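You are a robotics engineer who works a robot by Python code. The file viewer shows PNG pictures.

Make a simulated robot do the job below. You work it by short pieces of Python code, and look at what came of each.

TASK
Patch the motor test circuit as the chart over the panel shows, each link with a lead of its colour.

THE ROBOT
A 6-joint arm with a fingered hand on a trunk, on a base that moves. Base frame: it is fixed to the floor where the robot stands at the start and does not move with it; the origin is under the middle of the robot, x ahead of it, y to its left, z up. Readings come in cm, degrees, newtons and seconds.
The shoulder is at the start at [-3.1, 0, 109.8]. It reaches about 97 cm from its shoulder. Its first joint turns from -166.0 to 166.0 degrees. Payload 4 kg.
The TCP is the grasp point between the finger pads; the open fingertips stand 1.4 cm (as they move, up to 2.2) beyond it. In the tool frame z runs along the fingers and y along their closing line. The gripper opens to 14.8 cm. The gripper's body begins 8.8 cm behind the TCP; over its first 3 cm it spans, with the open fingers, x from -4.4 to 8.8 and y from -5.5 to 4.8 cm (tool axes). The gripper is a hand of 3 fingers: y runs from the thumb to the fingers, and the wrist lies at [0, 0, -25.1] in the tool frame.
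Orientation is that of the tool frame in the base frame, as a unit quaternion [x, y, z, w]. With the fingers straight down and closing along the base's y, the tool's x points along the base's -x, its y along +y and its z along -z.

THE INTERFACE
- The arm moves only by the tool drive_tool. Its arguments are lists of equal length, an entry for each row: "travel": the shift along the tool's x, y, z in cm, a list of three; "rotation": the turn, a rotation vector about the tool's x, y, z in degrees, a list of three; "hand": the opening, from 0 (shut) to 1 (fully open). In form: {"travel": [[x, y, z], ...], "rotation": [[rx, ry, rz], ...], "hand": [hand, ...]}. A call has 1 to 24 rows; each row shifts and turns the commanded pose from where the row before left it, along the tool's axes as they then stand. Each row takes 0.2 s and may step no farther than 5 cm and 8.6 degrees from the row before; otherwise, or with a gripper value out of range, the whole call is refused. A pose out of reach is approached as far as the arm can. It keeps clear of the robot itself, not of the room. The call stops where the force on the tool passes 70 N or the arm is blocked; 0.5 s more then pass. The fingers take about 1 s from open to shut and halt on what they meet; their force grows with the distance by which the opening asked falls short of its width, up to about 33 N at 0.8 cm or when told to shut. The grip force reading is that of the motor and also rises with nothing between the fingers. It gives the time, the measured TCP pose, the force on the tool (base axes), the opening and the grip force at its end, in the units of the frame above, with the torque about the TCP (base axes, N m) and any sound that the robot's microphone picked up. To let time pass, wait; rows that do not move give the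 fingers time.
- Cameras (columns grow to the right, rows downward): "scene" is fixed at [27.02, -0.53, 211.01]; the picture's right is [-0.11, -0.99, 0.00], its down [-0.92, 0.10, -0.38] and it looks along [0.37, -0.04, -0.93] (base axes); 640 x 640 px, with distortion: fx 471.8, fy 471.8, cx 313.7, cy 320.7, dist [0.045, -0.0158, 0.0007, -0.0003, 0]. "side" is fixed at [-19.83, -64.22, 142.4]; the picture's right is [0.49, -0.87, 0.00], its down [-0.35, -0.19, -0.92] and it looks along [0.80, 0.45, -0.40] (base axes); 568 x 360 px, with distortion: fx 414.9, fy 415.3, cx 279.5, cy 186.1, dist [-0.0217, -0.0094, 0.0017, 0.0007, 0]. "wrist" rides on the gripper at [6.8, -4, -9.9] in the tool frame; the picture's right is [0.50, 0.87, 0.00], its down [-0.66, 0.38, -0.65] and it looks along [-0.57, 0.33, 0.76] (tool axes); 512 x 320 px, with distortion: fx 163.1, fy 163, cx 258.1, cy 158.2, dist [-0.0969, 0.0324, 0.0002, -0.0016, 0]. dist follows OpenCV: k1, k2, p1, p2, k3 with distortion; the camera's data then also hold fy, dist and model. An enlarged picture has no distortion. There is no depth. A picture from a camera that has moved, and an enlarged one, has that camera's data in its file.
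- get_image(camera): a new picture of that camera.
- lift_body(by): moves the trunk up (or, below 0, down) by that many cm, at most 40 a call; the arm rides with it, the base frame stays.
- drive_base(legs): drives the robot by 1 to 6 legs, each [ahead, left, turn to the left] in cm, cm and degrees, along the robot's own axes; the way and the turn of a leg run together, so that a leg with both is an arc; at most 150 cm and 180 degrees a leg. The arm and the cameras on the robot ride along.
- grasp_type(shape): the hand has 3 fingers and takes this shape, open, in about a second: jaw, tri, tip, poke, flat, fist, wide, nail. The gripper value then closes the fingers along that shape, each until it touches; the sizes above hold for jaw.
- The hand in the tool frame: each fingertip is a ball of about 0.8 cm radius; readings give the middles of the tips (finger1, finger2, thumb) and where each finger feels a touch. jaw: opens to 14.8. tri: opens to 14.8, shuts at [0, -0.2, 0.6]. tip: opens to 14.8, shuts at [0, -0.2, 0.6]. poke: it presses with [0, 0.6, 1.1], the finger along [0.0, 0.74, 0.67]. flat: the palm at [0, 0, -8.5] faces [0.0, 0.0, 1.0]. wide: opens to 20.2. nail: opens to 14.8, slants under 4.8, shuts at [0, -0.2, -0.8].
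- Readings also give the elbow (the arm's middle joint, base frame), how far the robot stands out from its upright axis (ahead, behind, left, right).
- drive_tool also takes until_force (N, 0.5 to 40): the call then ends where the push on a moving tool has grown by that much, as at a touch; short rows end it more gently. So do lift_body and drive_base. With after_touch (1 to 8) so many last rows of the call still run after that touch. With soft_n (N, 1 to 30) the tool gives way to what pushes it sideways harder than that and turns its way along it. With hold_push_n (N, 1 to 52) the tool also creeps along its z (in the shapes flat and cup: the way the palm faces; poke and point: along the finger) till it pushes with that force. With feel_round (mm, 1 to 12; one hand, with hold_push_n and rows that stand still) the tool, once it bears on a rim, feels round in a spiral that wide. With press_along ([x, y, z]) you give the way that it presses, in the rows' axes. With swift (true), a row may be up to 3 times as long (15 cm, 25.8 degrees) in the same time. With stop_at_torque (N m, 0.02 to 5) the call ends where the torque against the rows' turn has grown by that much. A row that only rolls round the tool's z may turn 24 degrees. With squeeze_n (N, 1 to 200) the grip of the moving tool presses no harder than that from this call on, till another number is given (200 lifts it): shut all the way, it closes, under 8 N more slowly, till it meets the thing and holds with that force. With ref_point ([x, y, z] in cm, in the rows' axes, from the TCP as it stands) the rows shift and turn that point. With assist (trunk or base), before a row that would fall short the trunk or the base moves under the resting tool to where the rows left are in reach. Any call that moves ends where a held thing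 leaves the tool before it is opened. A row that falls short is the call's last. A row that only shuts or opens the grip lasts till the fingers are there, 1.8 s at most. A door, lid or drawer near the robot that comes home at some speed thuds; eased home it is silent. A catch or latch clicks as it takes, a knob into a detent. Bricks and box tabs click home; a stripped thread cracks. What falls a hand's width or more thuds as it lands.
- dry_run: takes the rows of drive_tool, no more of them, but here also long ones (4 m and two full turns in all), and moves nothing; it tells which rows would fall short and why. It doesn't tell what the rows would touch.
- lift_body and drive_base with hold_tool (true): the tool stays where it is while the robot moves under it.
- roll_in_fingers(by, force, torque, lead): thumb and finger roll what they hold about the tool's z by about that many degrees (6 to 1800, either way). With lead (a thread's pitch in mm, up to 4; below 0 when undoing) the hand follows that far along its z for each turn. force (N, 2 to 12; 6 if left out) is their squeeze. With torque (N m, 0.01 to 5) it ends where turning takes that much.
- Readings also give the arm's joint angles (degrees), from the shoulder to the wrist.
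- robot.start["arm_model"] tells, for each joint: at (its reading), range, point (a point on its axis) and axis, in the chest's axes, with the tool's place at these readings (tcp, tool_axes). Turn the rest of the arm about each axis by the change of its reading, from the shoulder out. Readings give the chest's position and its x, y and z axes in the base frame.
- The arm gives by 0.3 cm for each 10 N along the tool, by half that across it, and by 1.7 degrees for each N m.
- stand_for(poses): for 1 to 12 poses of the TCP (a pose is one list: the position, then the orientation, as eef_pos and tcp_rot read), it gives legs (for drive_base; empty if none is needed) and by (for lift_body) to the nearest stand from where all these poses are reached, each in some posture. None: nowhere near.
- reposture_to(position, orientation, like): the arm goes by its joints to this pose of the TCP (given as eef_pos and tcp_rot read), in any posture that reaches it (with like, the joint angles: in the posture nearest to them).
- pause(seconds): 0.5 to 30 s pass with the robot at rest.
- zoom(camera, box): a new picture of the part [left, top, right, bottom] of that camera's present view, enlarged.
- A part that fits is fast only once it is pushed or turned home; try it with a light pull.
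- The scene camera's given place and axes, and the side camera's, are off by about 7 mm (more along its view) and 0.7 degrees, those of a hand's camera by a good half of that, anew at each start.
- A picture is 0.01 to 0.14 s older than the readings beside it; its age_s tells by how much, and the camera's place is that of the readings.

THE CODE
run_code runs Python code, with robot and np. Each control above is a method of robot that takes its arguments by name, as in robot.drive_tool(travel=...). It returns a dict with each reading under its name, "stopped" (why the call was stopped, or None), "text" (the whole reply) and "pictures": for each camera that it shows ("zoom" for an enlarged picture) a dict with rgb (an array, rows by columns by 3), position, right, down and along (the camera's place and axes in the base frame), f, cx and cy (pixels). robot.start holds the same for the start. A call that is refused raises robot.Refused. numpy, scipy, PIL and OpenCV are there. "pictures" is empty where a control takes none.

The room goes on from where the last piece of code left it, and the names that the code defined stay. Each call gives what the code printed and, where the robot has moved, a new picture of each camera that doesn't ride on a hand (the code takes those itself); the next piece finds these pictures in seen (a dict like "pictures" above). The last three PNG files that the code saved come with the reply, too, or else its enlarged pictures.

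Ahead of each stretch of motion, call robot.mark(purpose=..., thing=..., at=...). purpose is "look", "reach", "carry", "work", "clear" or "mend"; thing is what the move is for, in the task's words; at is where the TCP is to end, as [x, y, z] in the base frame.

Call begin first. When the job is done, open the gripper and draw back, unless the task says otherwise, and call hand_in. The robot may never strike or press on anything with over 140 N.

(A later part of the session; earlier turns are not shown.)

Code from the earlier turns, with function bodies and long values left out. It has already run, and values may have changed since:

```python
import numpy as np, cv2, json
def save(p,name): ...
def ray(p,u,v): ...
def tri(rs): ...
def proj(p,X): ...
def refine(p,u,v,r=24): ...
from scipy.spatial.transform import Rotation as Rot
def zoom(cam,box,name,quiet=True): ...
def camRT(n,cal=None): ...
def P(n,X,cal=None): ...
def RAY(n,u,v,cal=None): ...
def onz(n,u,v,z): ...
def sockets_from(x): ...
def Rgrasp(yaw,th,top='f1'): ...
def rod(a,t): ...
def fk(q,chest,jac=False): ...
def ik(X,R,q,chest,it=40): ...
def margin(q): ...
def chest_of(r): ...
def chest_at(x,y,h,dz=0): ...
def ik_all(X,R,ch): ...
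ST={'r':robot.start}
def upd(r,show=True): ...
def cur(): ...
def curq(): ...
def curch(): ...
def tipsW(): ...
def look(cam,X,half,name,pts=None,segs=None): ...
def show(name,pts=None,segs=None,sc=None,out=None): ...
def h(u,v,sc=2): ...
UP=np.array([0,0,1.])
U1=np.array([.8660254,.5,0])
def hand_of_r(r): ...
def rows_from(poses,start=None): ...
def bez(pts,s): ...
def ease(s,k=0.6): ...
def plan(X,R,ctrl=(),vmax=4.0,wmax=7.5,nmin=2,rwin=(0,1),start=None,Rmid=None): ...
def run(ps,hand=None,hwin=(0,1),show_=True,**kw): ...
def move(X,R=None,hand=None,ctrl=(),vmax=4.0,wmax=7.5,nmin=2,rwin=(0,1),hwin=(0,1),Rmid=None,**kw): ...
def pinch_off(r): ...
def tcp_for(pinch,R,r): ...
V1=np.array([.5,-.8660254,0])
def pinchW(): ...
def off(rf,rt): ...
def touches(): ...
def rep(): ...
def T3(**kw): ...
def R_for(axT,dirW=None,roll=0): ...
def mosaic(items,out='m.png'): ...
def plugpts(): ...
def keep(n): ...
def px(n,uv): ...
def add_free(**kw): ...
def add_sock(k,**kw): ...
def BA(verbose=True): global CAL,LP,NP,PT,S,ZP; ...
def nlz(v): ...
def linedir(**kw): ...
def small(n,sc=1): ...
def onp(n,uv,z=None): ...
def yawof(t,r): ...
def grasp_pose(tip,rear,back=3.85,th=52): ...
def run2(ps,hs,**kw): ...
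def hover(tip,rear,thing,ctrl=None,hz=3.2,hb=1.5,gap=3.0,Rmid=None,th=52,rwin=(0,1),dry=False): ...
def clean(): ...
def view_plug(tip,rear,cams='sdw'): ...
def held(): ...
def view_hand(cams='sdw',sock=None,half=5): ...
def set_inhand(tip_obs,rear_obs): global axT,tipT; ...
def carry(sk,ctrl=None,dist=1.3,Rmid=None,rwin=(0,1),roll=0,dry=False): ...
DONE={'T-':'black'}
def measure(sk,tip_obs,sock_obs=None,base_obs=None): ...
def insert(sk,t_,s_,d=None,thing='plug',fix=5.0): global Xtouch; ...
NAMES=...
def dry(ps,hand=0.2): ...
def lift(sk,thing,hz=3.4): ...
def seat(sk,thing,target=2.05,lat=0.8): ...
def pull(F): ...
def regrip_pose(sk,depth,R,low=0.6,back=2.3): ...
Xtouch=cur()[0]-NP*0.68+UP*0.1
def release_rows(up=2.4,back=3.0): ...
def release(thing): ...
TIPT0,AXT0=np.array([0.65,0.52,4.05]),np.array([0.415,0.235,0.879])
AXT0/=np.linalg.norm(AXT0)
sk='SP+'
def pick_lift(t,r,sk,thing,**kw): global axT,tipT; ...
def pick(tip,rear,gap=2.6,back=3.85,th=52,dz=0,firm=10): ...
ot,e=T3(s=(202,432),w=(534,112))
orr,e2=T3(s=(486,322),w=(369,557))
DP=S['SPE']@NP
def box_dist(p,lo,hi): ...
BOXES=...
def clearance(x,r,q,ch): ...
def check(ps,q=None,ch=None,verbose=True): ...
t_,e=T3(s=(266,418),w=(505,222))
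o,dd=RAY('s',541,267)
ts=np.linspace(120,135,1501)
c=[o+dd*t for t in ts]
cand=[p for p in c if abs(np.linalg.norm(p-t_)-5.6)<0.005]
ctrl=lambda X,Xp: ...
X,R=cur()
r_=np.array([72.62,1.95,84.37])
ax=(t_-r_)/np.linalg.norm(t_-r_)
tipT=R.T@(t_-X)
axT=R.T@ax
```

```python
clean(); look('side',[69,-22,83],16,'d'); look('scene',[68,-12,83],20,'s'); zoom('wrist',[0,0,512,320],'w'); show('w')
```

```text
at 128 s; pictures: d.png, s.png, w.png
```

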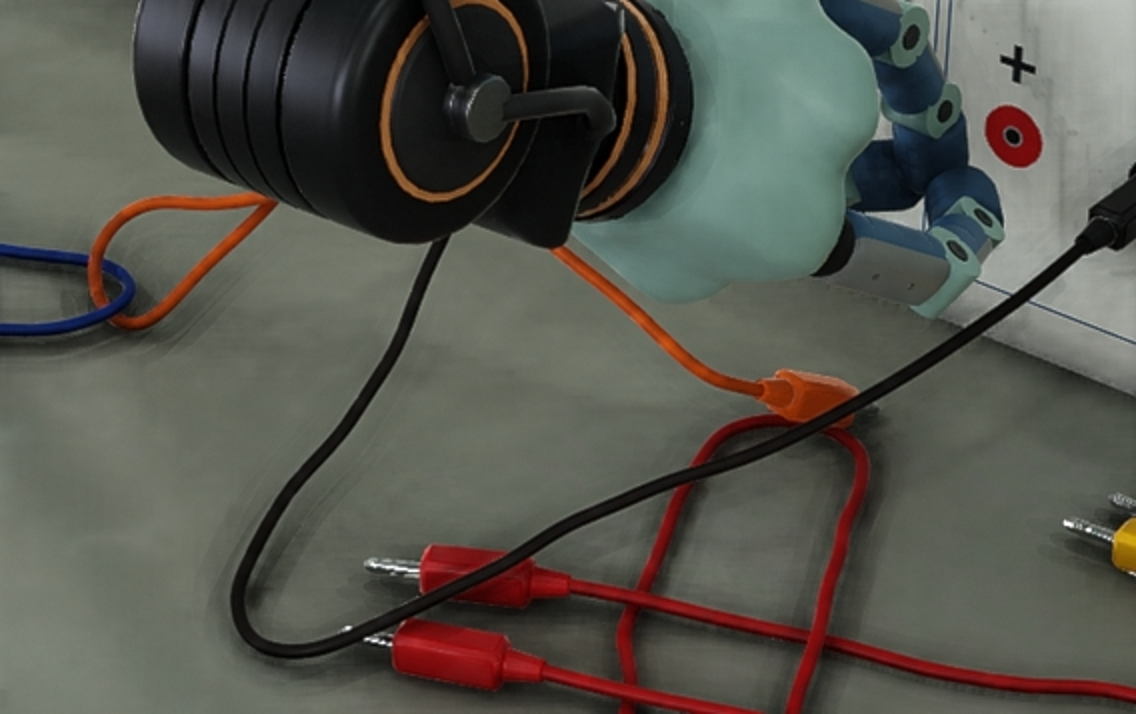

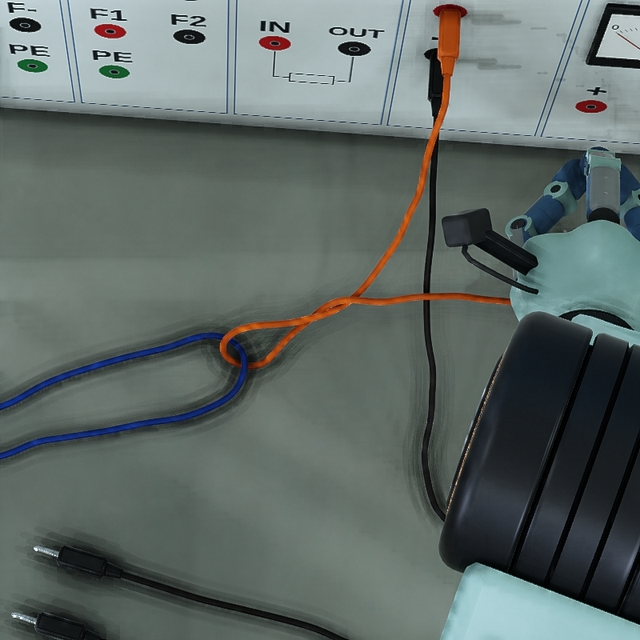

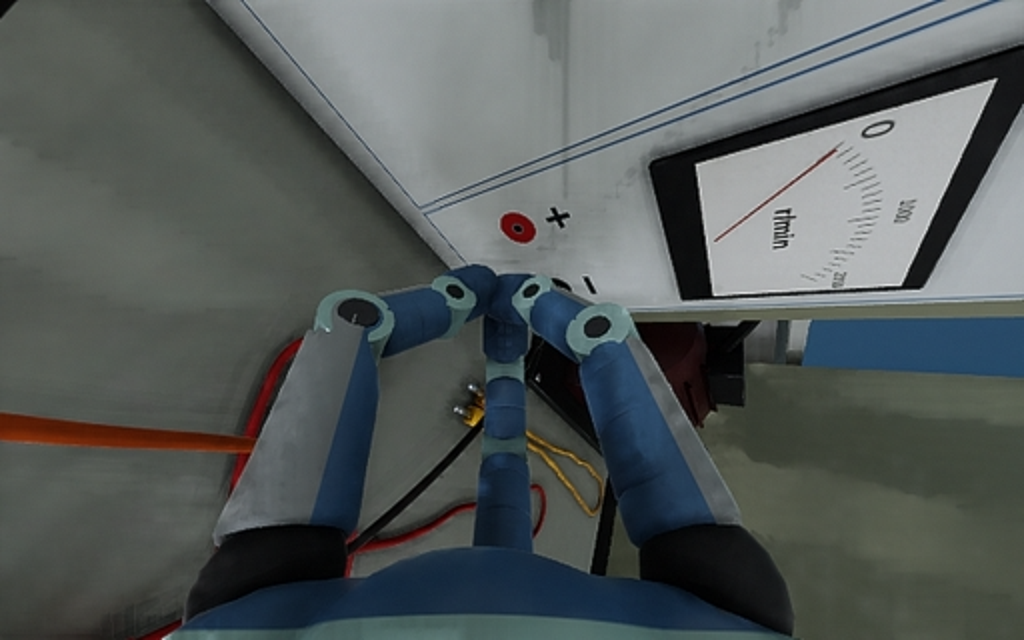

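```python
X,R=cur(); Xn=X-NP*6+UP*14+LP*8
robot.mark(purpose='mend',thing='orange lead, second plug: pick it up again',at=Xn.tolist())
ps=plan(Xn,Rgrasp(-35,50),ctrl=[X-NP*3+UP*9],rwin=(0.2,1)); check(ps)
r=run(ps,hand=2.6/14.8,hwin=(0.2,0.6),squeeze_n=200)
clean(); c=onz('d',420,200,81); print(nlz(c)); look('side',c,8,'d'); look('scene',c,12,'s'); look('wrist',c,12,'w');
```

```text
plan: n 6 err 0.0 margin 15 maxstep 24 min|J6| 23 q [ -1.   7. 130.  57. -23.  22.] clear (np.float64(6.3), 'T+:3', 0)
t 129.1 stop stopped in row 1: the held thing left the tool; the commanded pose is now the measured one pos [74.38, -29.59, 88.16] F [-0.7, 0.4, 0.0] gap 0.0 grip 9.2
   torque: [-0.03, 0.0, 0.05] | fingertips: [[0.48, 0.19, 0.6], [-0.7, 0.39, 0.73], [-0.03, -0.69, 0.57]] | joint angles: [18.1, 38.3, 0.0, 123.4, -14.4, -54.7, 63.1] | joints allow a turn about the tool's z of: [110.0, -230.0] | stopped in row 1: the held thing left the tool; the commanded pose is now the measured one
[ 76.54844223 -13.42662893  81.        ]
at 129 s; pictures: scene, side, d.png, s.png, w.png
```

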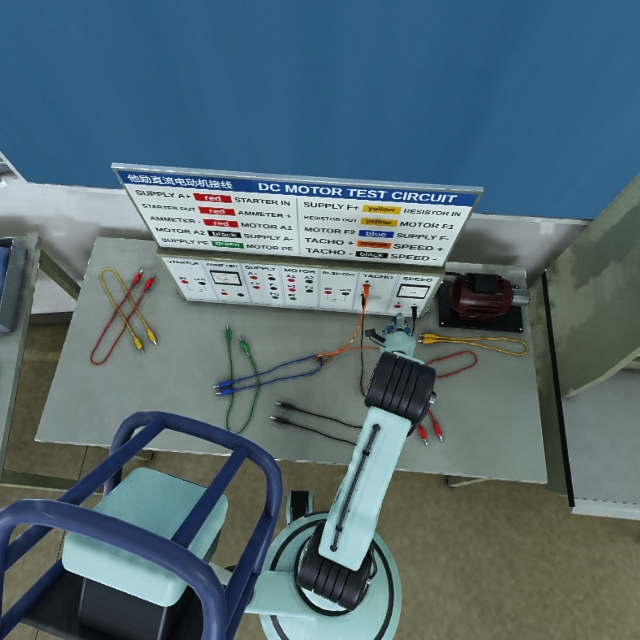

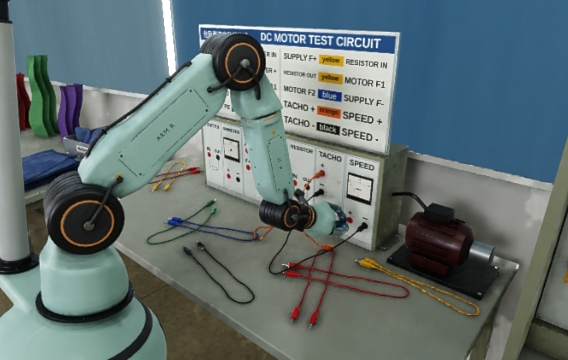

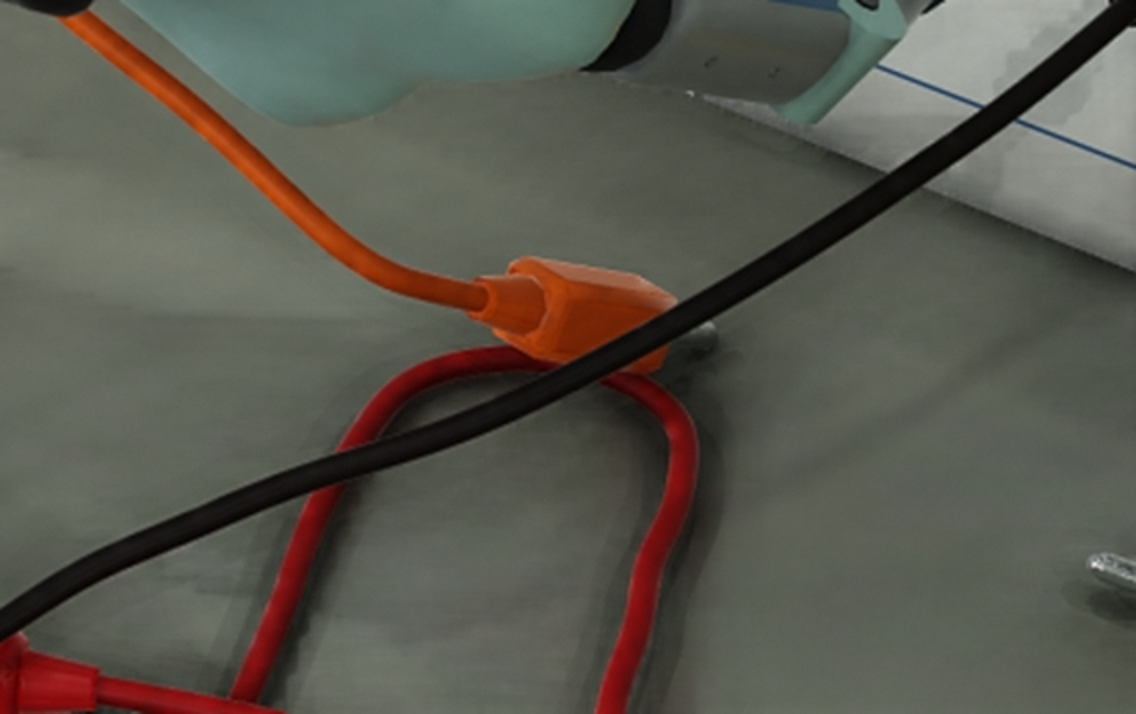

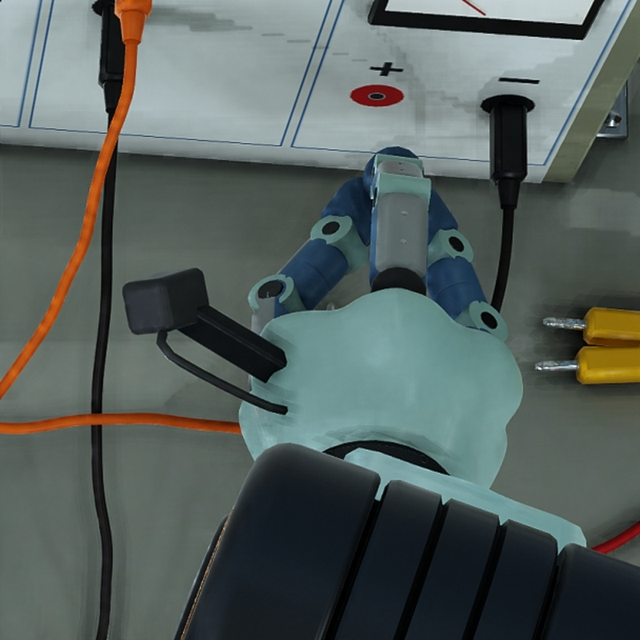

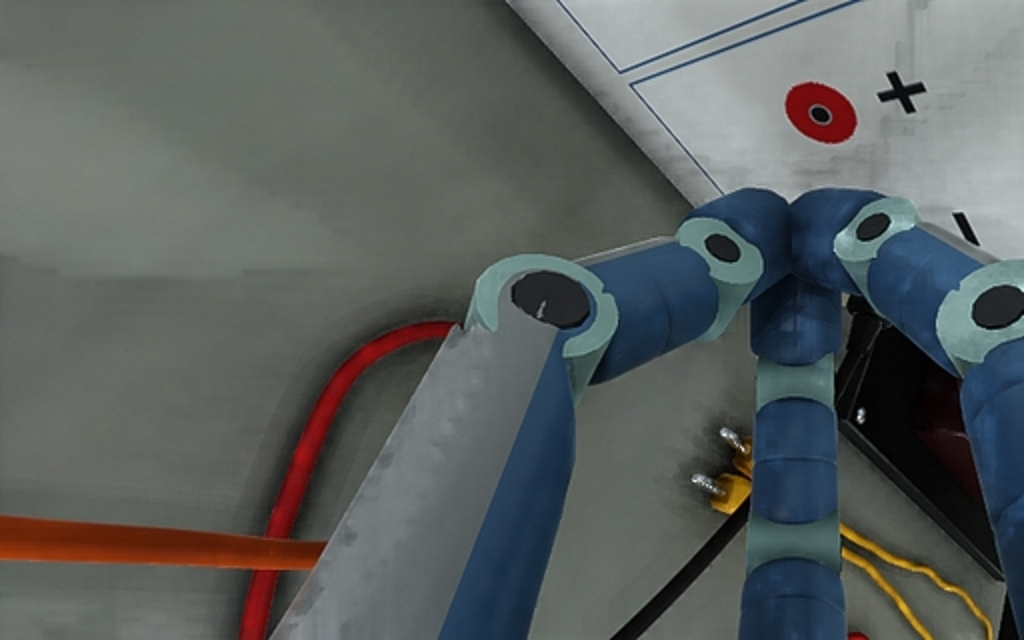

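```python
X,R=cur(); Xn=X-NP*6+UP*12+LP*3
ps=plan(Xn,Rgrasp(-25,52),ctrl=[X-NP*3+UP*8],rwin=(0.2,1)); check(ps)
r=run(ps,hand=2.6/14.8,hwin=(0.1,0.5),squeeze_n=200)
clean(); c=NP*75+LP*(-13.5)+UP*81.5; look('side',c,7,'d'); look('scene',c,10,'s'); look('wrist',c,9,'w');
```

```text
plan: n 5 err 0.0 margin 14 maxstep 10 min|J6| 23 q [ 12.  10. 133.   1. -23.  62.] clear (np.float64(6.4), 'T+:3', 0)
t 130.6 stop None pos [69.06, -25.34, 100.28] F [-0.3, 0.2, -0.2] gap 2.55 grip 0.1
   torque: [0.01, -0.02, 0.0] | fingertips: [[1.75, 1.12, 0.59], [-1.78, 1.13, 0.68], [0.03, -2.13, 0.59]] | joint angles: [12.1, 9.7, 0.0, 133.0, 1.5, -23.4, 61.5] | joints allow a turn about the tool's z of: [110.0, -230.0]
at 131 s; pictures: scene, side, d.png, s.png, w.png
```

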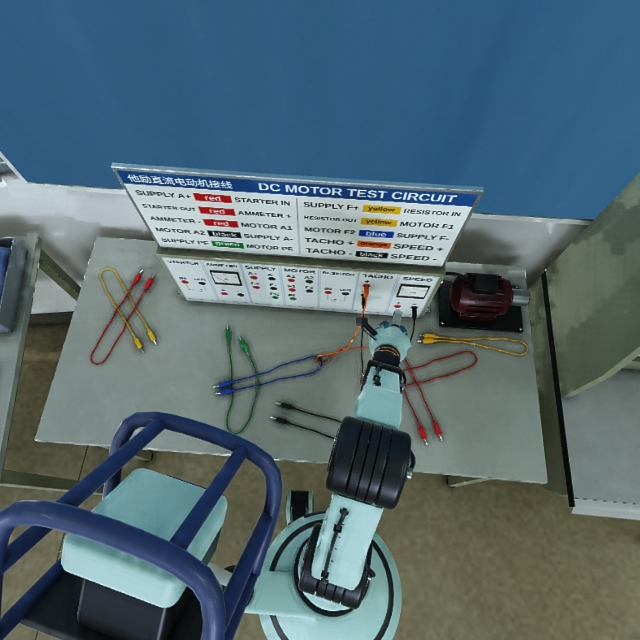

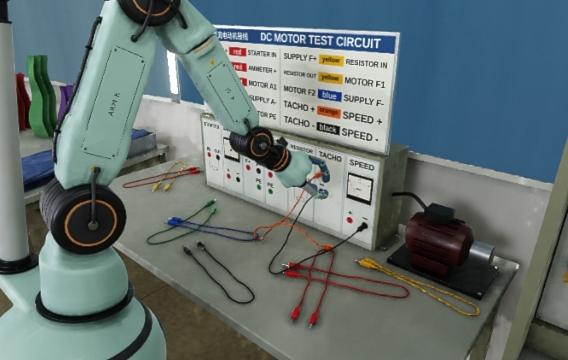

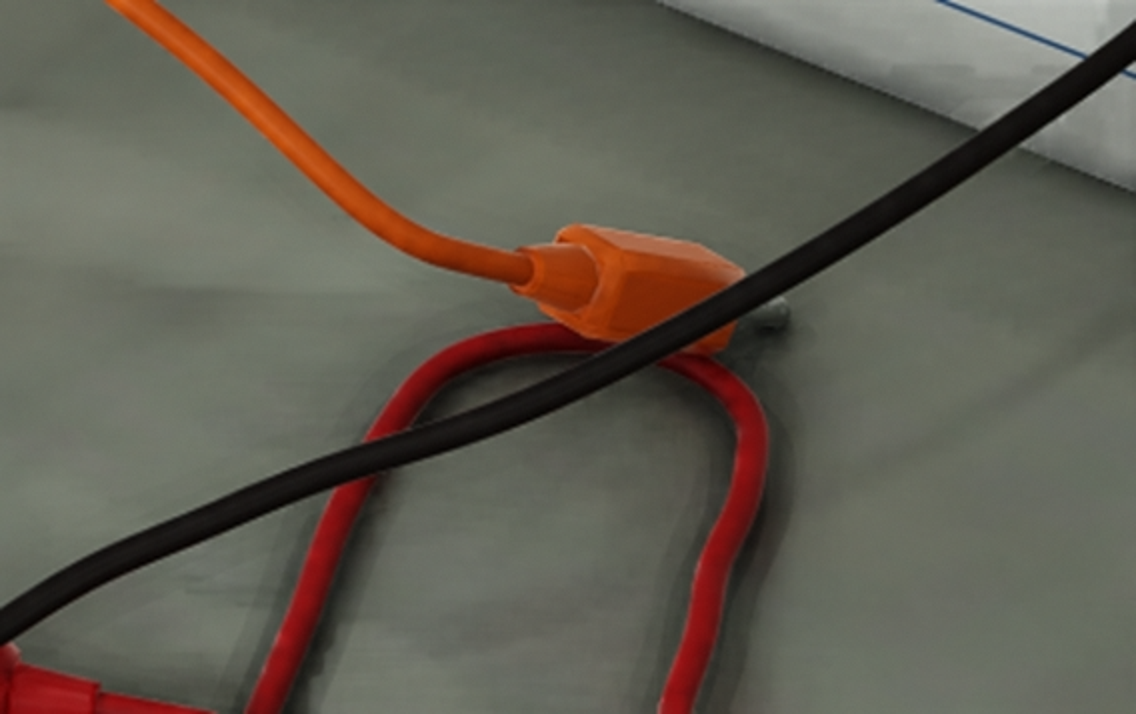

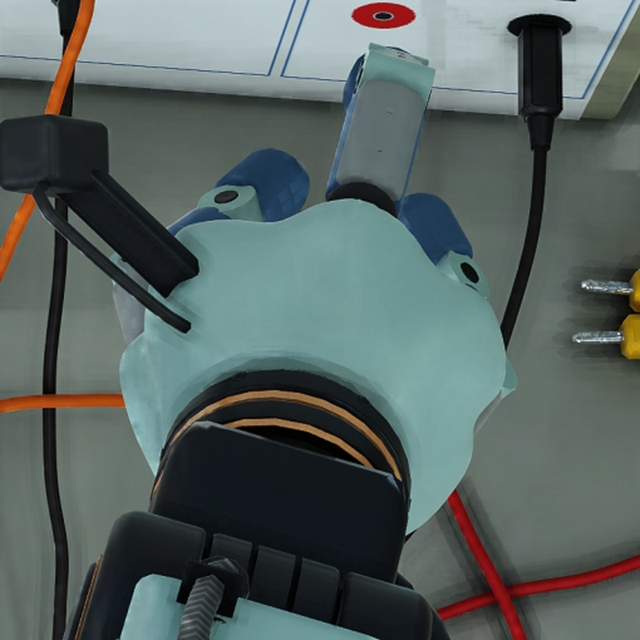

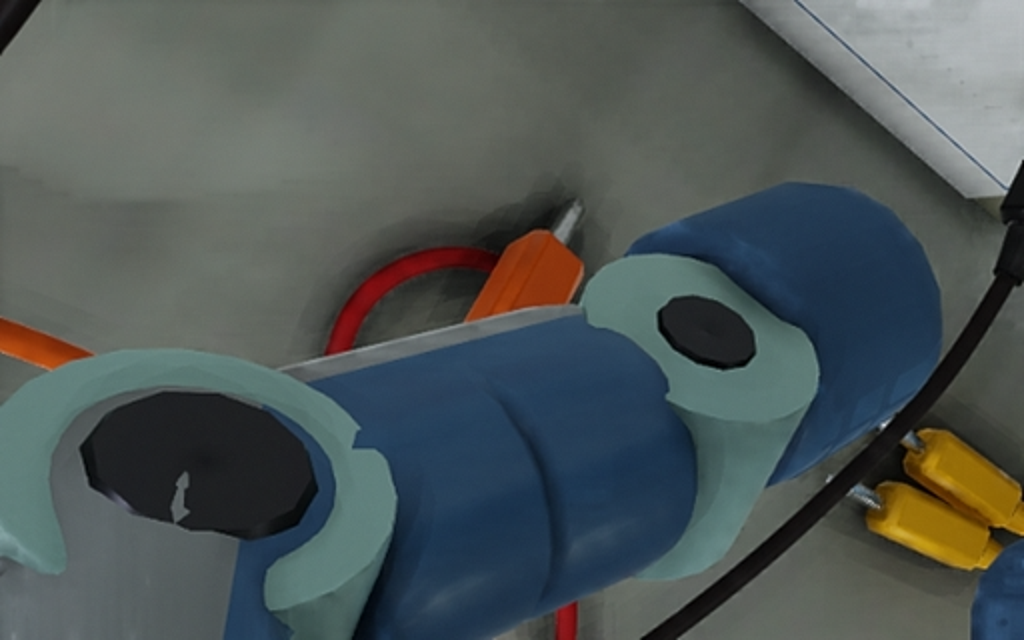

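```python
t_,e=T3(d=(789,317),w=(579,201)); print(nlz(t_),e)
d=linedir(d=((789,317),(520,270)),w=((579,201),(512,298))); print(d,np.degrees(np.arcsin(d[2])),np.degrees(np.arctan2(d[1],d[0])))
o,dd=RAY('d',*h(520,270)); b=(o-t_)@dd; c=(o-t_)@(o-t_)-5.6**2; 
for s in (-b-np.sqrt(b*b-c),-b+np.sqrt(b*b-c)):
    p_=o+dd*s; v=(t_-p_)/5.6; print(nlz(p_),np.degrees(np.arcsin(v[2])),np.degrees(np.arctan2(v[1],v[0])),(P('w',p_)+.5)*2-.5)
```

```text
[ 78.2138572  -13.78054907  80.03455202] [np.float64(0.08370961747060532), np.float64(0.083709617470604)]
[ 0.80919376 -0.37236861 -0.4544745 ] -27.03112799537557 -24.710580820179256
[ 73.32784563 -12.79514248  82.58717121] -27.118019455434613 -22.62816380653926 [453.36723428 395.89333449]
[79.42716424 -8.68184733 78.06195815] 20.624930034051943 -114.61113129812689 [332.83629701  -6.81175752]
at 131 s; pictures: none, as the robot has not moved
```

```python
t_[2]=80.2; d=np.array([np.cos(np.radians(-23.5))*np.cos(np.radians(27)),np.sin(np.radians(-23.5))*np.cos(np.radians(27)),-np.sin(np.radians(27))])
def grasp3d(t_,d,tilt=33,low=0.15,back=3.85):
    yaw=np.degrees(np.arctan2(d[1],d[0])); pit=-np.degrees(np.arcsin(d[2])); Rg=Rgrasp(yaw,90-pit-tilt)
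    n=UP-d*d[2]; n/=np.linalg.norm(n); pin=t_-d*back-n*low
    return pin-Rg@off(1.3,1.3),Rg,n
Xg,Rg,nn=grasp3d(t_,d); X,R=cur(); Xh=Xg+UP*2.6
ps=plan(Xh,Rg,ctrl=[Xh+UP*8],vmax=3); check(ps+[(Xg,Rg)])
r=run(ps)
clean(); pts=[t_,t_-d*5.6]; look('side',t_-d*3,6,'d',pts); look('wrist',t_-d*3,6,'w',pts);
```

```text
plan: n 8 err 0.0 margin 16 maxstep 13 min|J6| 5 q [ 14.  34. 114. -19.  -7.  79.] clear (np.float64(2.3), 'T-:3', 7)
t 132.4 stop None pos [71.08, -27.69, 85.02] F [-1.0, -0.4, -0.3] gap 2.55 grip 0.0
   torque: [0.02, 0.01, 0.01] | fingertips: [[1.75, 1.12, 0.59], [-1.78, 1.13, 0.68], [0.03, -2.13, 0.59]] | joint angles: [14.0, 31.1, 0.0, 114.4, -29.4, -4.8, 89.2] | joints allow a turn about the tool's z of: [90.0, -270.0]
at 132 s; pictures: scene, side, d.png, w.png
```

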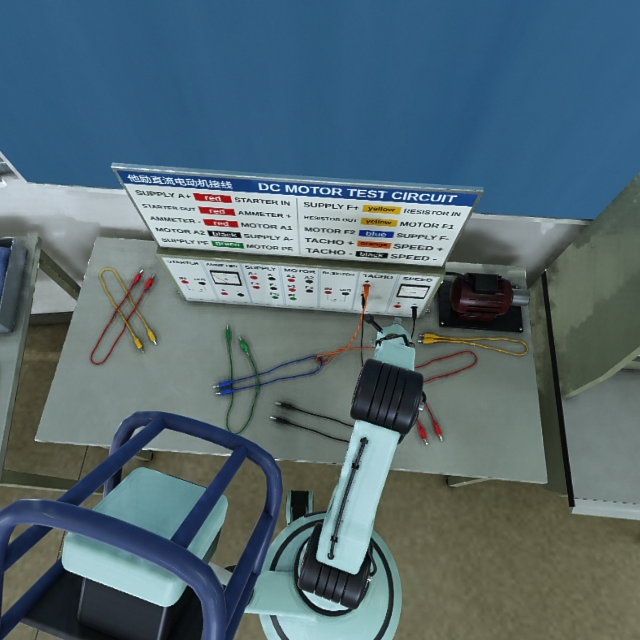

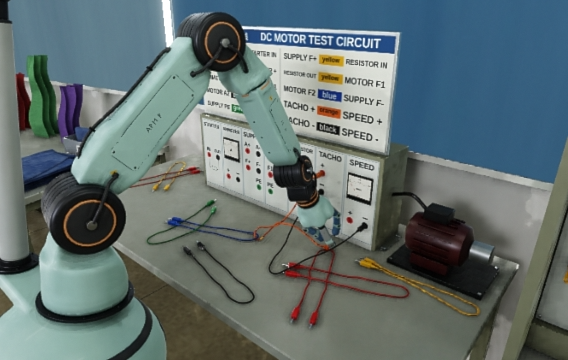

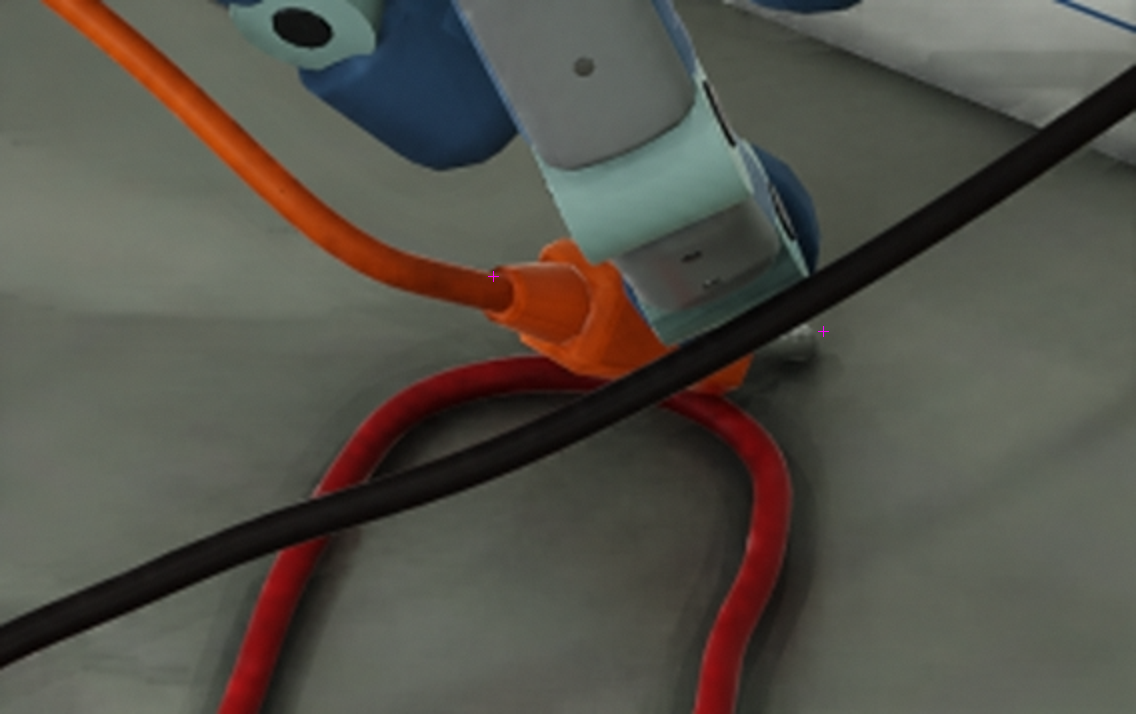

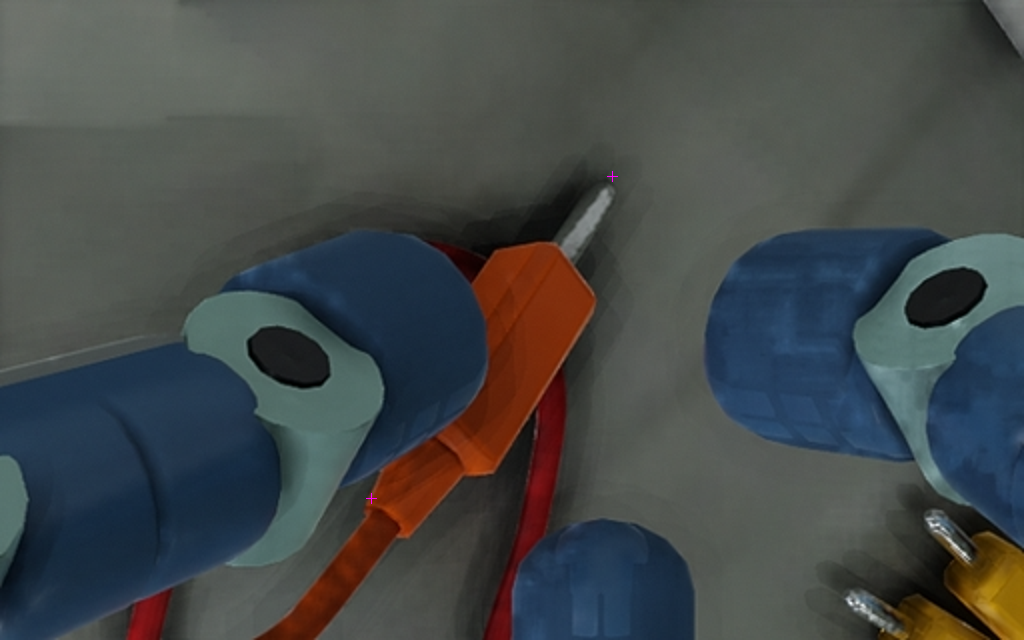

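```python
t_,e=T3(d=(815,341),w=(611,185)); r_,e2=T3(d=(500,294),w=(386,520)); d=(t_-r_)/np.linalg.norm(t_-r_); print(nlz(t_),nlz(r_),e,e2,np.linalg.norm(t_-r_))
Xg,Rg2,nn=grasp3d(t_,d,low=0.25); X,R=cur(); Xg=Xg+Rg2@off(1.3,1.3)-R@off(1.3,1.3); print(nlz(Xg-X))
ps=plan(Xg,R,ctrl=[Xg+UP*1.2],vmax=1.0,nmin=3); ps.append(ps[-1]); r=run(ps)
X,R=cur(); r=run2([(X,R)]*5,[0]*5,squeeze_n=4); rep()
X,R=cur(); r=run2([(X,R)]*2,[0]*2,squeeze_n=18); rep()
clean(); pts=[t_,r_]; look('side',t_-d*3,6,'d',pts); look('wrist',t_-d*3,6,'w',pts);
```

```text
[ 78.08505526 -13.80913179  80.17624267] [ 73.18979415 -12.98078426  82.72209348] [np.float64(0.04868032168855572), np.float64(0.048680321688585854)] [np.float64(0.06049525940572799), np.float64(0.06049525940571133)] 5.579524828970361
[-0.20576776  0.03881144 -2.55976912]
t 133.4 stop None pos [70.83, -27.43, 82.4] F [-0.6, 0.8, 0.4] gap 2.55 grip 0.0
   torque: [-0.02, 0.0, 0.02] | fingertips: [[1.75, 1.12, 0.59], [-1.78, 1.13, 0.68], [0.03, -2.13, 0.59]] | joint angles: [13.8, 34.3, 0.0, 114.5, -16.6, -7.8, 76.5] | joints allow a turn about the tool's z of: [100.0, -250.0]
t 135.0 stop None pos [70.87, -27.5, 82.53] F [0.3, 0.5, 0.9] gap 0.95 grip 3.7
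   mean force: [0.16, 0.11, 0.32] | torque: [-0.03, -0.05, -0.02] | fingertips: [[0.68, 0.46, 0.46], [-1.16, 0.75, 0.62], [-0.02, -1.31, 0.56]] | touch: [[0.6, 0.33, 1.32], [-0.99, 0.1, 0.59], [-0.27, -0.81, 0.62]] | joint angles: [13.8, 34.3, 0.0, 114.5, -16.6, -7.9, 76.4] | joints allow a turn about the tool's z of: [100.0, -250.0]
tipsW [[71.71, -27.93, 82.54], [70.17, -28.54, 81.68], [71.04, -26.35, 81.71]]
touchW [[72.03, -27.99, 81.73], [70.27, -27.88, 81.62], [70.87, -26.89, 81.67]]
t 135.6 stop None pos [70.91, -27.45, 82.7] F [1.6, -1.2, 5.0] gap 0.95 grip 18.4
   mean force: [0.86, -0.39, 2.53] | torque: [-0.05, -0.16, -0.02] | fingertips: [[0.57, 0.3, 0.46], [-1.08, 0.74, 0.51], [-0.03, -1.14, 0.4]] | touch: [[0.43, 0.29, 1.28], [-0.84, 0.29, 0.51], [-0.24, -0.67, 0.48]] | joint angles: [13.8, 34.1, 0.0, 114.6, -16.4, -8.1, 76.3] | joints allow a turn about the tool's z of: [100.0, -250.0]
tipsW [[71.64, -27.74, 82.63], [70.23, -28.45, 81.98], [71.01, -26.44, 82.05]]
touchW [[71.9, -27.92, 81.86], [70.42, -27.97, 81.97], [70.88, -26.94, 82.01]]
at 136 s; pictures: scene, side, d.png, w.png
```

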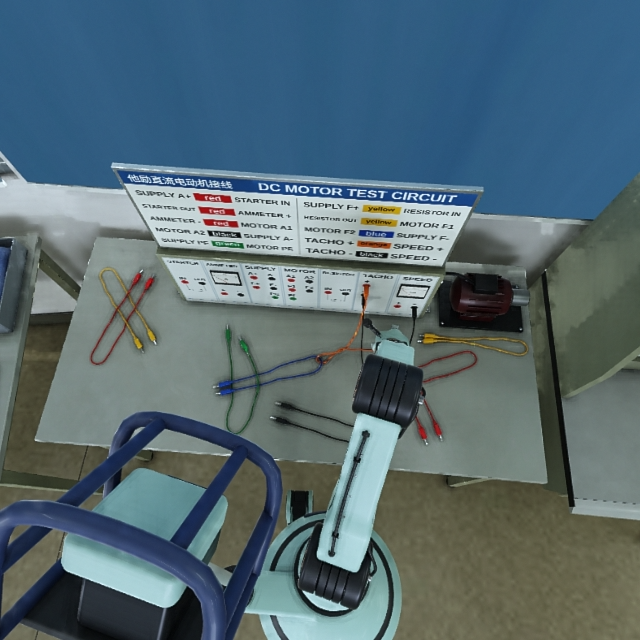

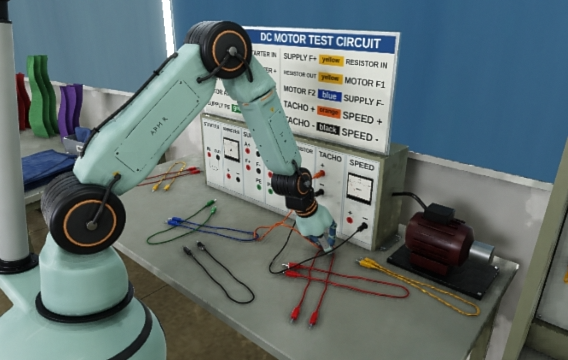

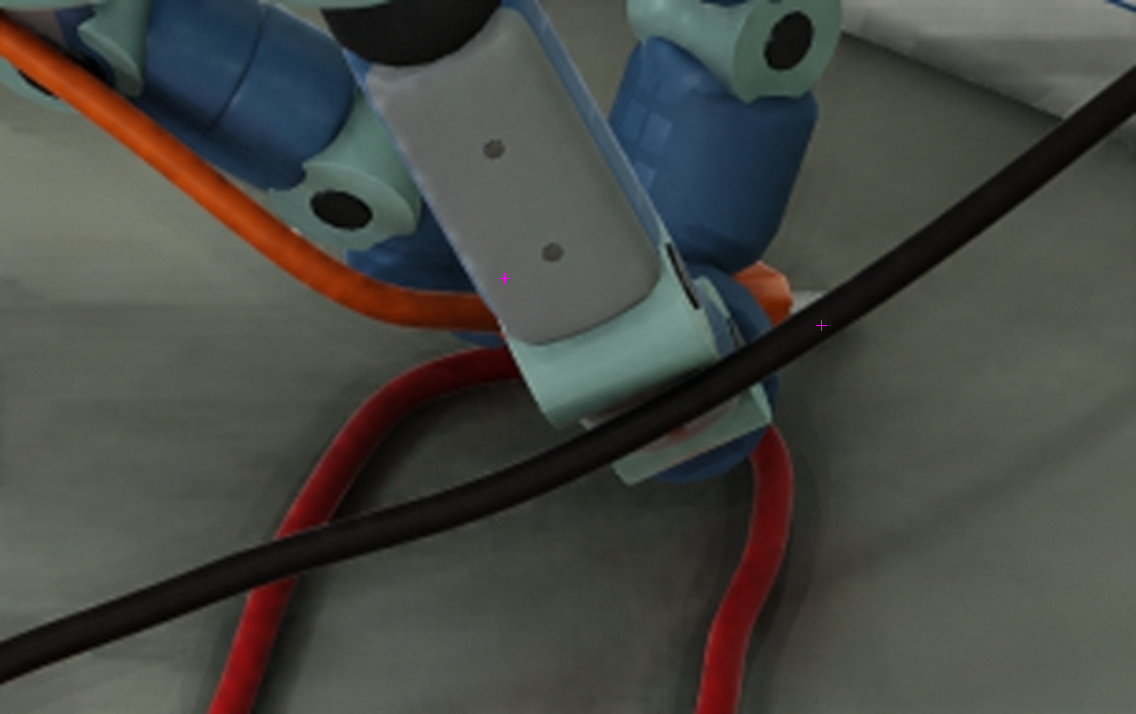

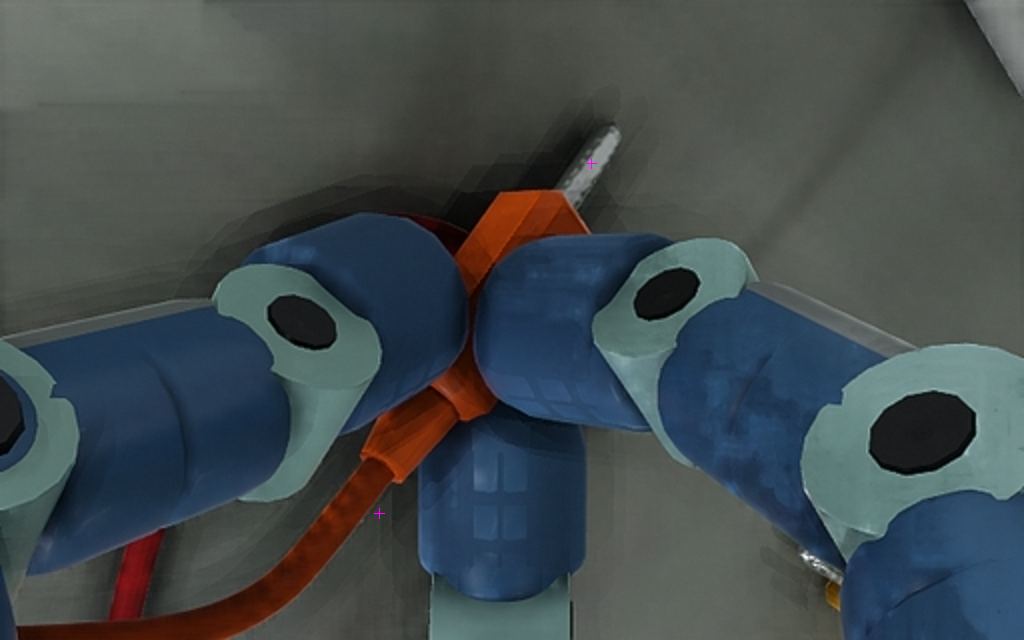

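```python
def from_wrist(tip_uv,rear_uv,w='w'):
    """plug pose from the wrist picture alone: it must pass midway between the two side tips"""
    X,R=cur(); tw=tipsW(); mid=(tw[1]+tw[2])/2; lat=R@V1
    o,d1=RAY(w,*h(*tip_uv)); o,d2=RAY(w,*h(*rear_uv)); out=[]
    for s in np.arange(10,17,0.01):
        p=o+d1*s; b=(o-p)@d2; c=(o-p)@(o-p)-5.6**2
        if b*b-c<0: continue
        q=o+d2*(-b-np.sqrt(b*b-c)); a=(p-q)/5.6; m=p+a*((mid-p)@a)
        out.append((abs((m-mid)@lat),p,q))
    _,p,q=min(out,key=lambda t:t[0]); a=(p-q)/5.6; n=R@U1; n=n-a*(n@a); n/=np.linalg.norm(n)
    print('tip',nlz(p).round(2),'rear',nlz(q).round(2),'behind',((p-mid)@a).round(2),'side tips above axis',[((t-p)@n).round(2) for t in tw[1:]],'tilt',np.degrees(np.arctan2((R.T@a)@U1,(R.T@a)[2])).round(1),'side',np.degrees(np.arcsin(a@lat)).round(1))
    return p,q
p_,q_=from_wrist((614,128),(383,468)); print((P('d',p_)+.5)*2,(P('d',q_)+.5)*2)
```

```text
tip [ 78.65 -13.82  80.04] rear [ 73.54 -12.99  82.18] behind 4.54 side tips above axis [np.float64(0.28), np.float64(0.24)] tilt 37.0 side 2.7
[851.63974924 316.52665737] [523.48796762 310.56642201]
at 136 s; pictures: none, as the robot has not moved
```

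```python
X,R=cur(); axT=AXT0.copy(); tipT=TIPT0+axT*0.5
robot.mark(purpose='carry',thing='orange lead, second plug to SPEED +',at=(S[sk]-NP*2.2+UP).tolist())
carry(sk,ctrl=lambda X,Xp:[X+UP*3.5,Xp-NP*2],rwin=(0.15,0.95),dist=1.4); rep()
clean(); view_hand(sock=sk)
```

```text
plan: n 9 err 0.0 margin 22 maxstep 9 min|J6| 7 q [ 21.  37. 124. -24. -53.  68.] clear (np.float64(2.7), 'T-:3', 0)
t 137.7 stop None pos [73.55, -29.12, 87.9] F [0.0, 0.0, -1.1] gap 0.88 grip 18.0
   torque: [0.0, 0.0, 0.01] | fingertips: [[0.04, -0.03, 0.18], [-1.07, 0.8, 0.46], [-0.05, -1.06, 0.46]] | touch: [[-0.43, -0.01, 0.62], [-0.74, 0.39, 0.52], [-0.25, -0.61, 0.53]] | joint angles: [20.9, 37.4, 0.0, 123.4, -24.4, -52.3, 68.6] | joints allow a turn about the tool's z of: [100.0, -240.0]
tipsW [[73.72, -29.11, 87.83], [73.45, -30.35, 87.21], [73.85, -28.27, 87.18]]
touchW [[73.86, -29.39, 87.27], [73.64, -29.86, 87.26], [73.84, -28.76, 87.19]]
at 138 s; pictures: scene, side, s.png, d.png, w.png
```

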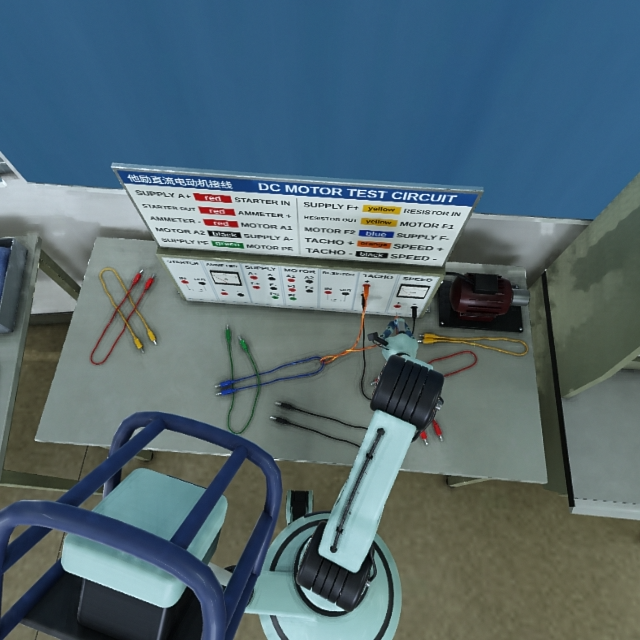

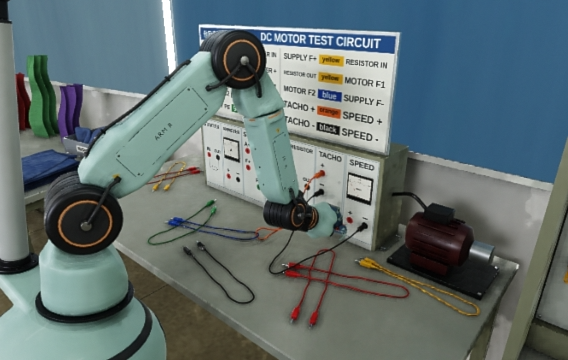

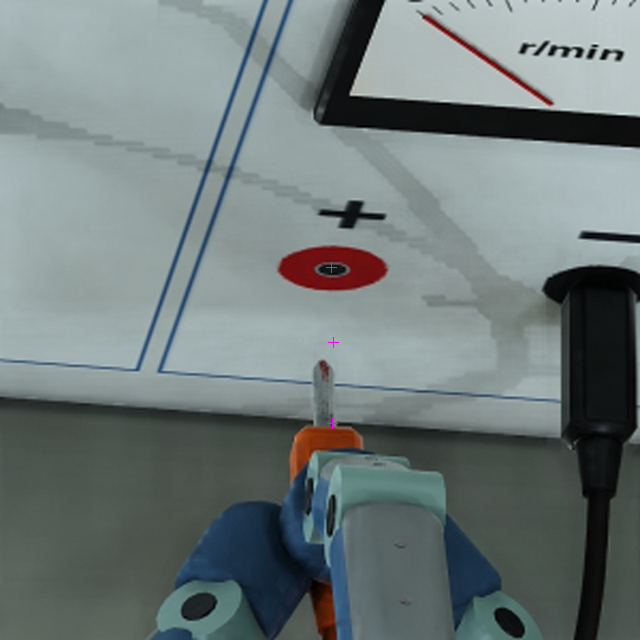

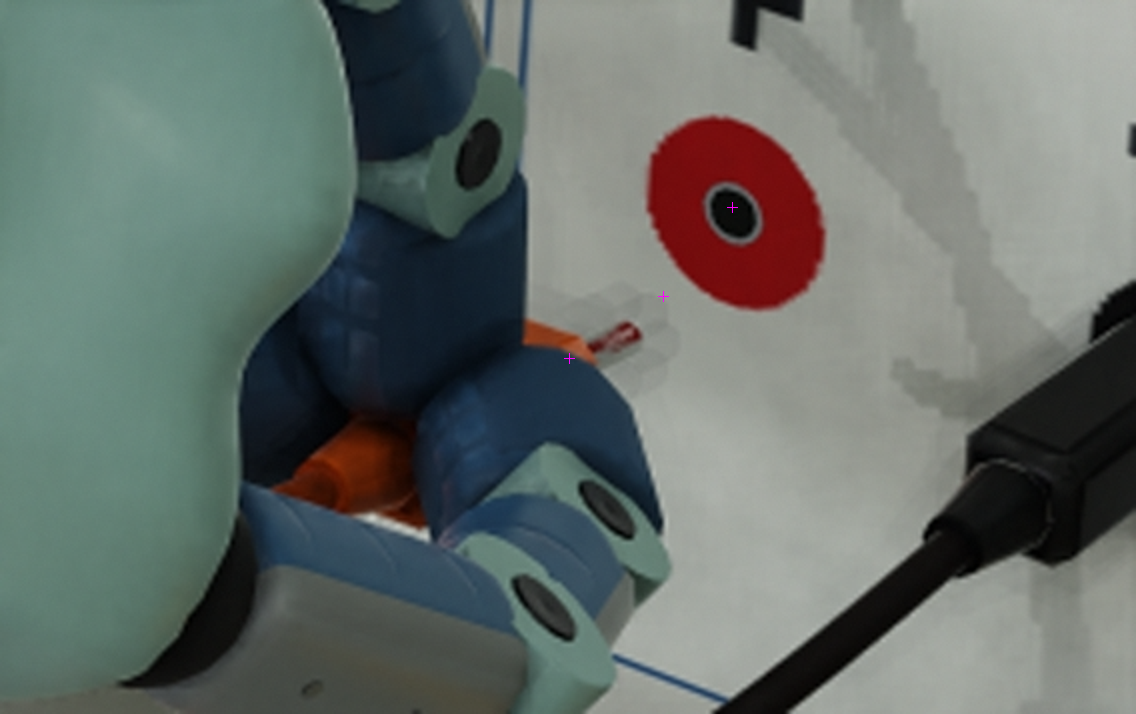

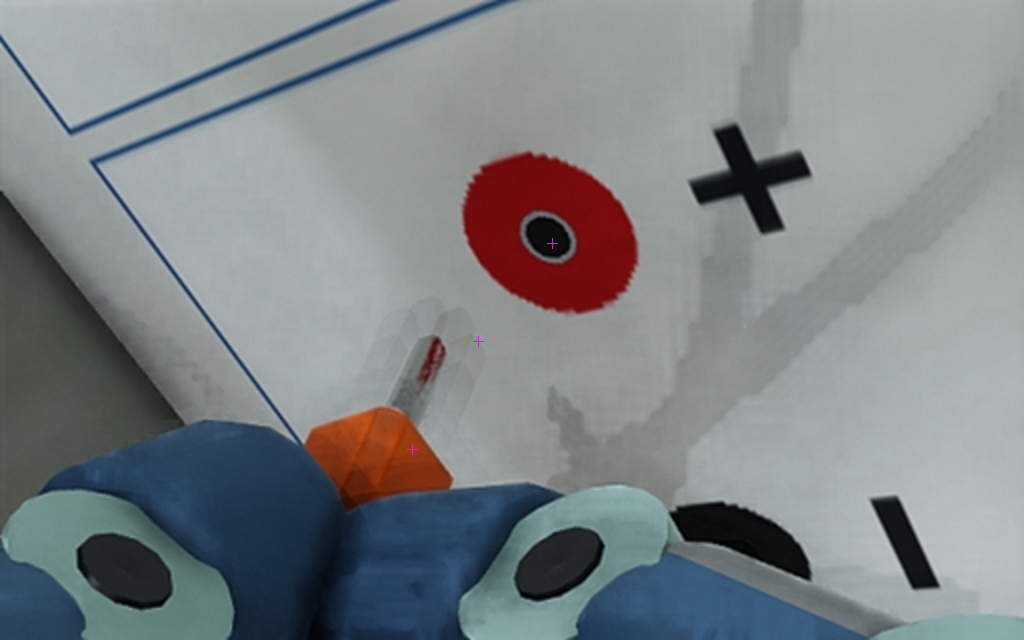

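```python
def feed(sk,t_,s_,d=None,thing='plug',fix=5.0):
    global Xtouch
    X,R=cur(); R2=R
    if d is not None and np.degrees(np.arccos(np.clip(d@NP,-1,1)))>fix:
        v=np.cross(d,NP); R2=Rot.from_rotvec(v/np.linalg.norm(v)*np.arccos(d@NP)).as_matrix()@R
    tT=R.T@(t_-X); Xtouch=s_-R2@tT; dist=(s_-t_)@NP
    robot.mark(purpose='work',thing=thing+' into '+NAMES[sk],at=(Xtouch+NP*1.7).tolist())
    ps=plan(Xtouch-NP*min(dist,0.7),R2,vmax=0.6,wmax=4,nmin=2)+[(Xtouch+NP*x,R2) for x in [-0.35,-0.05,0.25,0.55,0.85,1.1,1.3]]
    r=run(ps,until_force=5.5); dep=nlz(cur()[0]-Xtouch); print('depth',dep.round(2),'F',nlz(np.array(r['contact_force'])).round(1))
    return dep[0]
def home(sk,depth,thing,low=0.6):
    global Xtouch
    X,R=cur(); Xg=regrip_pose(sk,depth,R,low=low); print('regrip shift',nlz(Xg-X).round(2))
    r=run2([(X,R),(X+(Xg-X)*0.25,R),(X+(Xg-X)*0.7,R),(Xg,R),(Xg,R)],[2.5/14.8]*5,squeeze_n=200)
    X,R=cur(); r=run2([(X,R)]*3,[0]*3,squeeze_n=24); print('tips',[nlz(t-S[sk]).round(2).tolist() for t in tipsW()])
    X,R=cur(); Xtouch=X-NP*depth+UP*0.15; L=2.3-depth; n=int(np.ceil(L/0.27))
    r=run([(X+NP*L*(i+1)/n+UP*0.15*min(1,(i+1)/2),R) for i in range(n)]+[(X+NP*L+UP*0.15,R)],until_force=24)
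    dep=nlz(cur()[0]-Xtouch); F=nlz(np.array(r['contact_force'])); print('depth',dep.round(2),'F',F.round(1))
    for k in range(3):
        if 'snap' in r['text'] or r['stopped'] or dep[0]>2.0: break
        X,R=cur(); r=run([(X+NP*0.22,R)]*2); dep=nlz(cur()[0]-Xtouch); F=nlz(np.array(r['contact_force'])); print('depth',dep.round(2),'F',F.round(1))
    if 'snap' not in r['text']: return False
    DONE[sk]=thing; return pull(F)
def insert(sk,t_,s_,d,thing):
    dep=feed(sk,t_,s_,d,thing)
    if 'snap' in ST['r']['text']: DONE[sk]=thing; return pull(nlz(np.array(ST['r']['contact_force'])))
    if dep<0.7: return False
    return home(sk,min(dep,1.25)-0.05,thing)
t_,s_,d=measure(sk,dict(s=(322,359),d=(638,329),w=(437,338)),dict(s=(332,269),d=(733,213),w=(548,237)),dict(s=(326,425),w=(400,412)))
ok=insert(sk,t_,s_,d,'orange plug'); print(ok)
clean(); look('wrist',S[sk]-NP*1,4,'w'); look('scene',[63,14,80.7],18,'s');
```

```text
tip-sock [-1.5   0.05 -0.65] res [0.05 0.01 0.05] [0.04 0.01 0.05] sock dev [ 0.03  0.01 -0.07] dir(l,z) [ 3.5 -2.8]
t 140.0 stop stopped in row 9: the force on the tool changed by as much as was asked; the commanded pose now lies on the row's line, as far along as the tool got pos [75.57, -29.53, 88.72] F [-2.3, -0.3, -1.1] gap 0.91 grip 18.0
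   torque: [-0.01, 0.04, -0.01] | fingertips: [[0.09, 0.05, 0.07], [-1.07, 0.8, 0.46], [-0.05, -1.06, 0.46]] | touch: [[-0.44, 0.06, 0.61], [-0.65, 0.39, 0.52], [-0.16, -0.66, 0.44]] | joint angles: [19.9, 37.1, 0.0, 120.3, -24.4, -48.9, 70.0] | joints allow a turn about the tool's z of: [100.0, -240.0] | stopped in row 9: the force on the tool changed by as much as was asked; the commanded pose now lies on the row's line, as far along as the tool got
depth [0.57 0.04 0.17] F [-2.2 -0.7 -1.1]
False
at 140 s; pictures: scene, side, w.png, s.png
```

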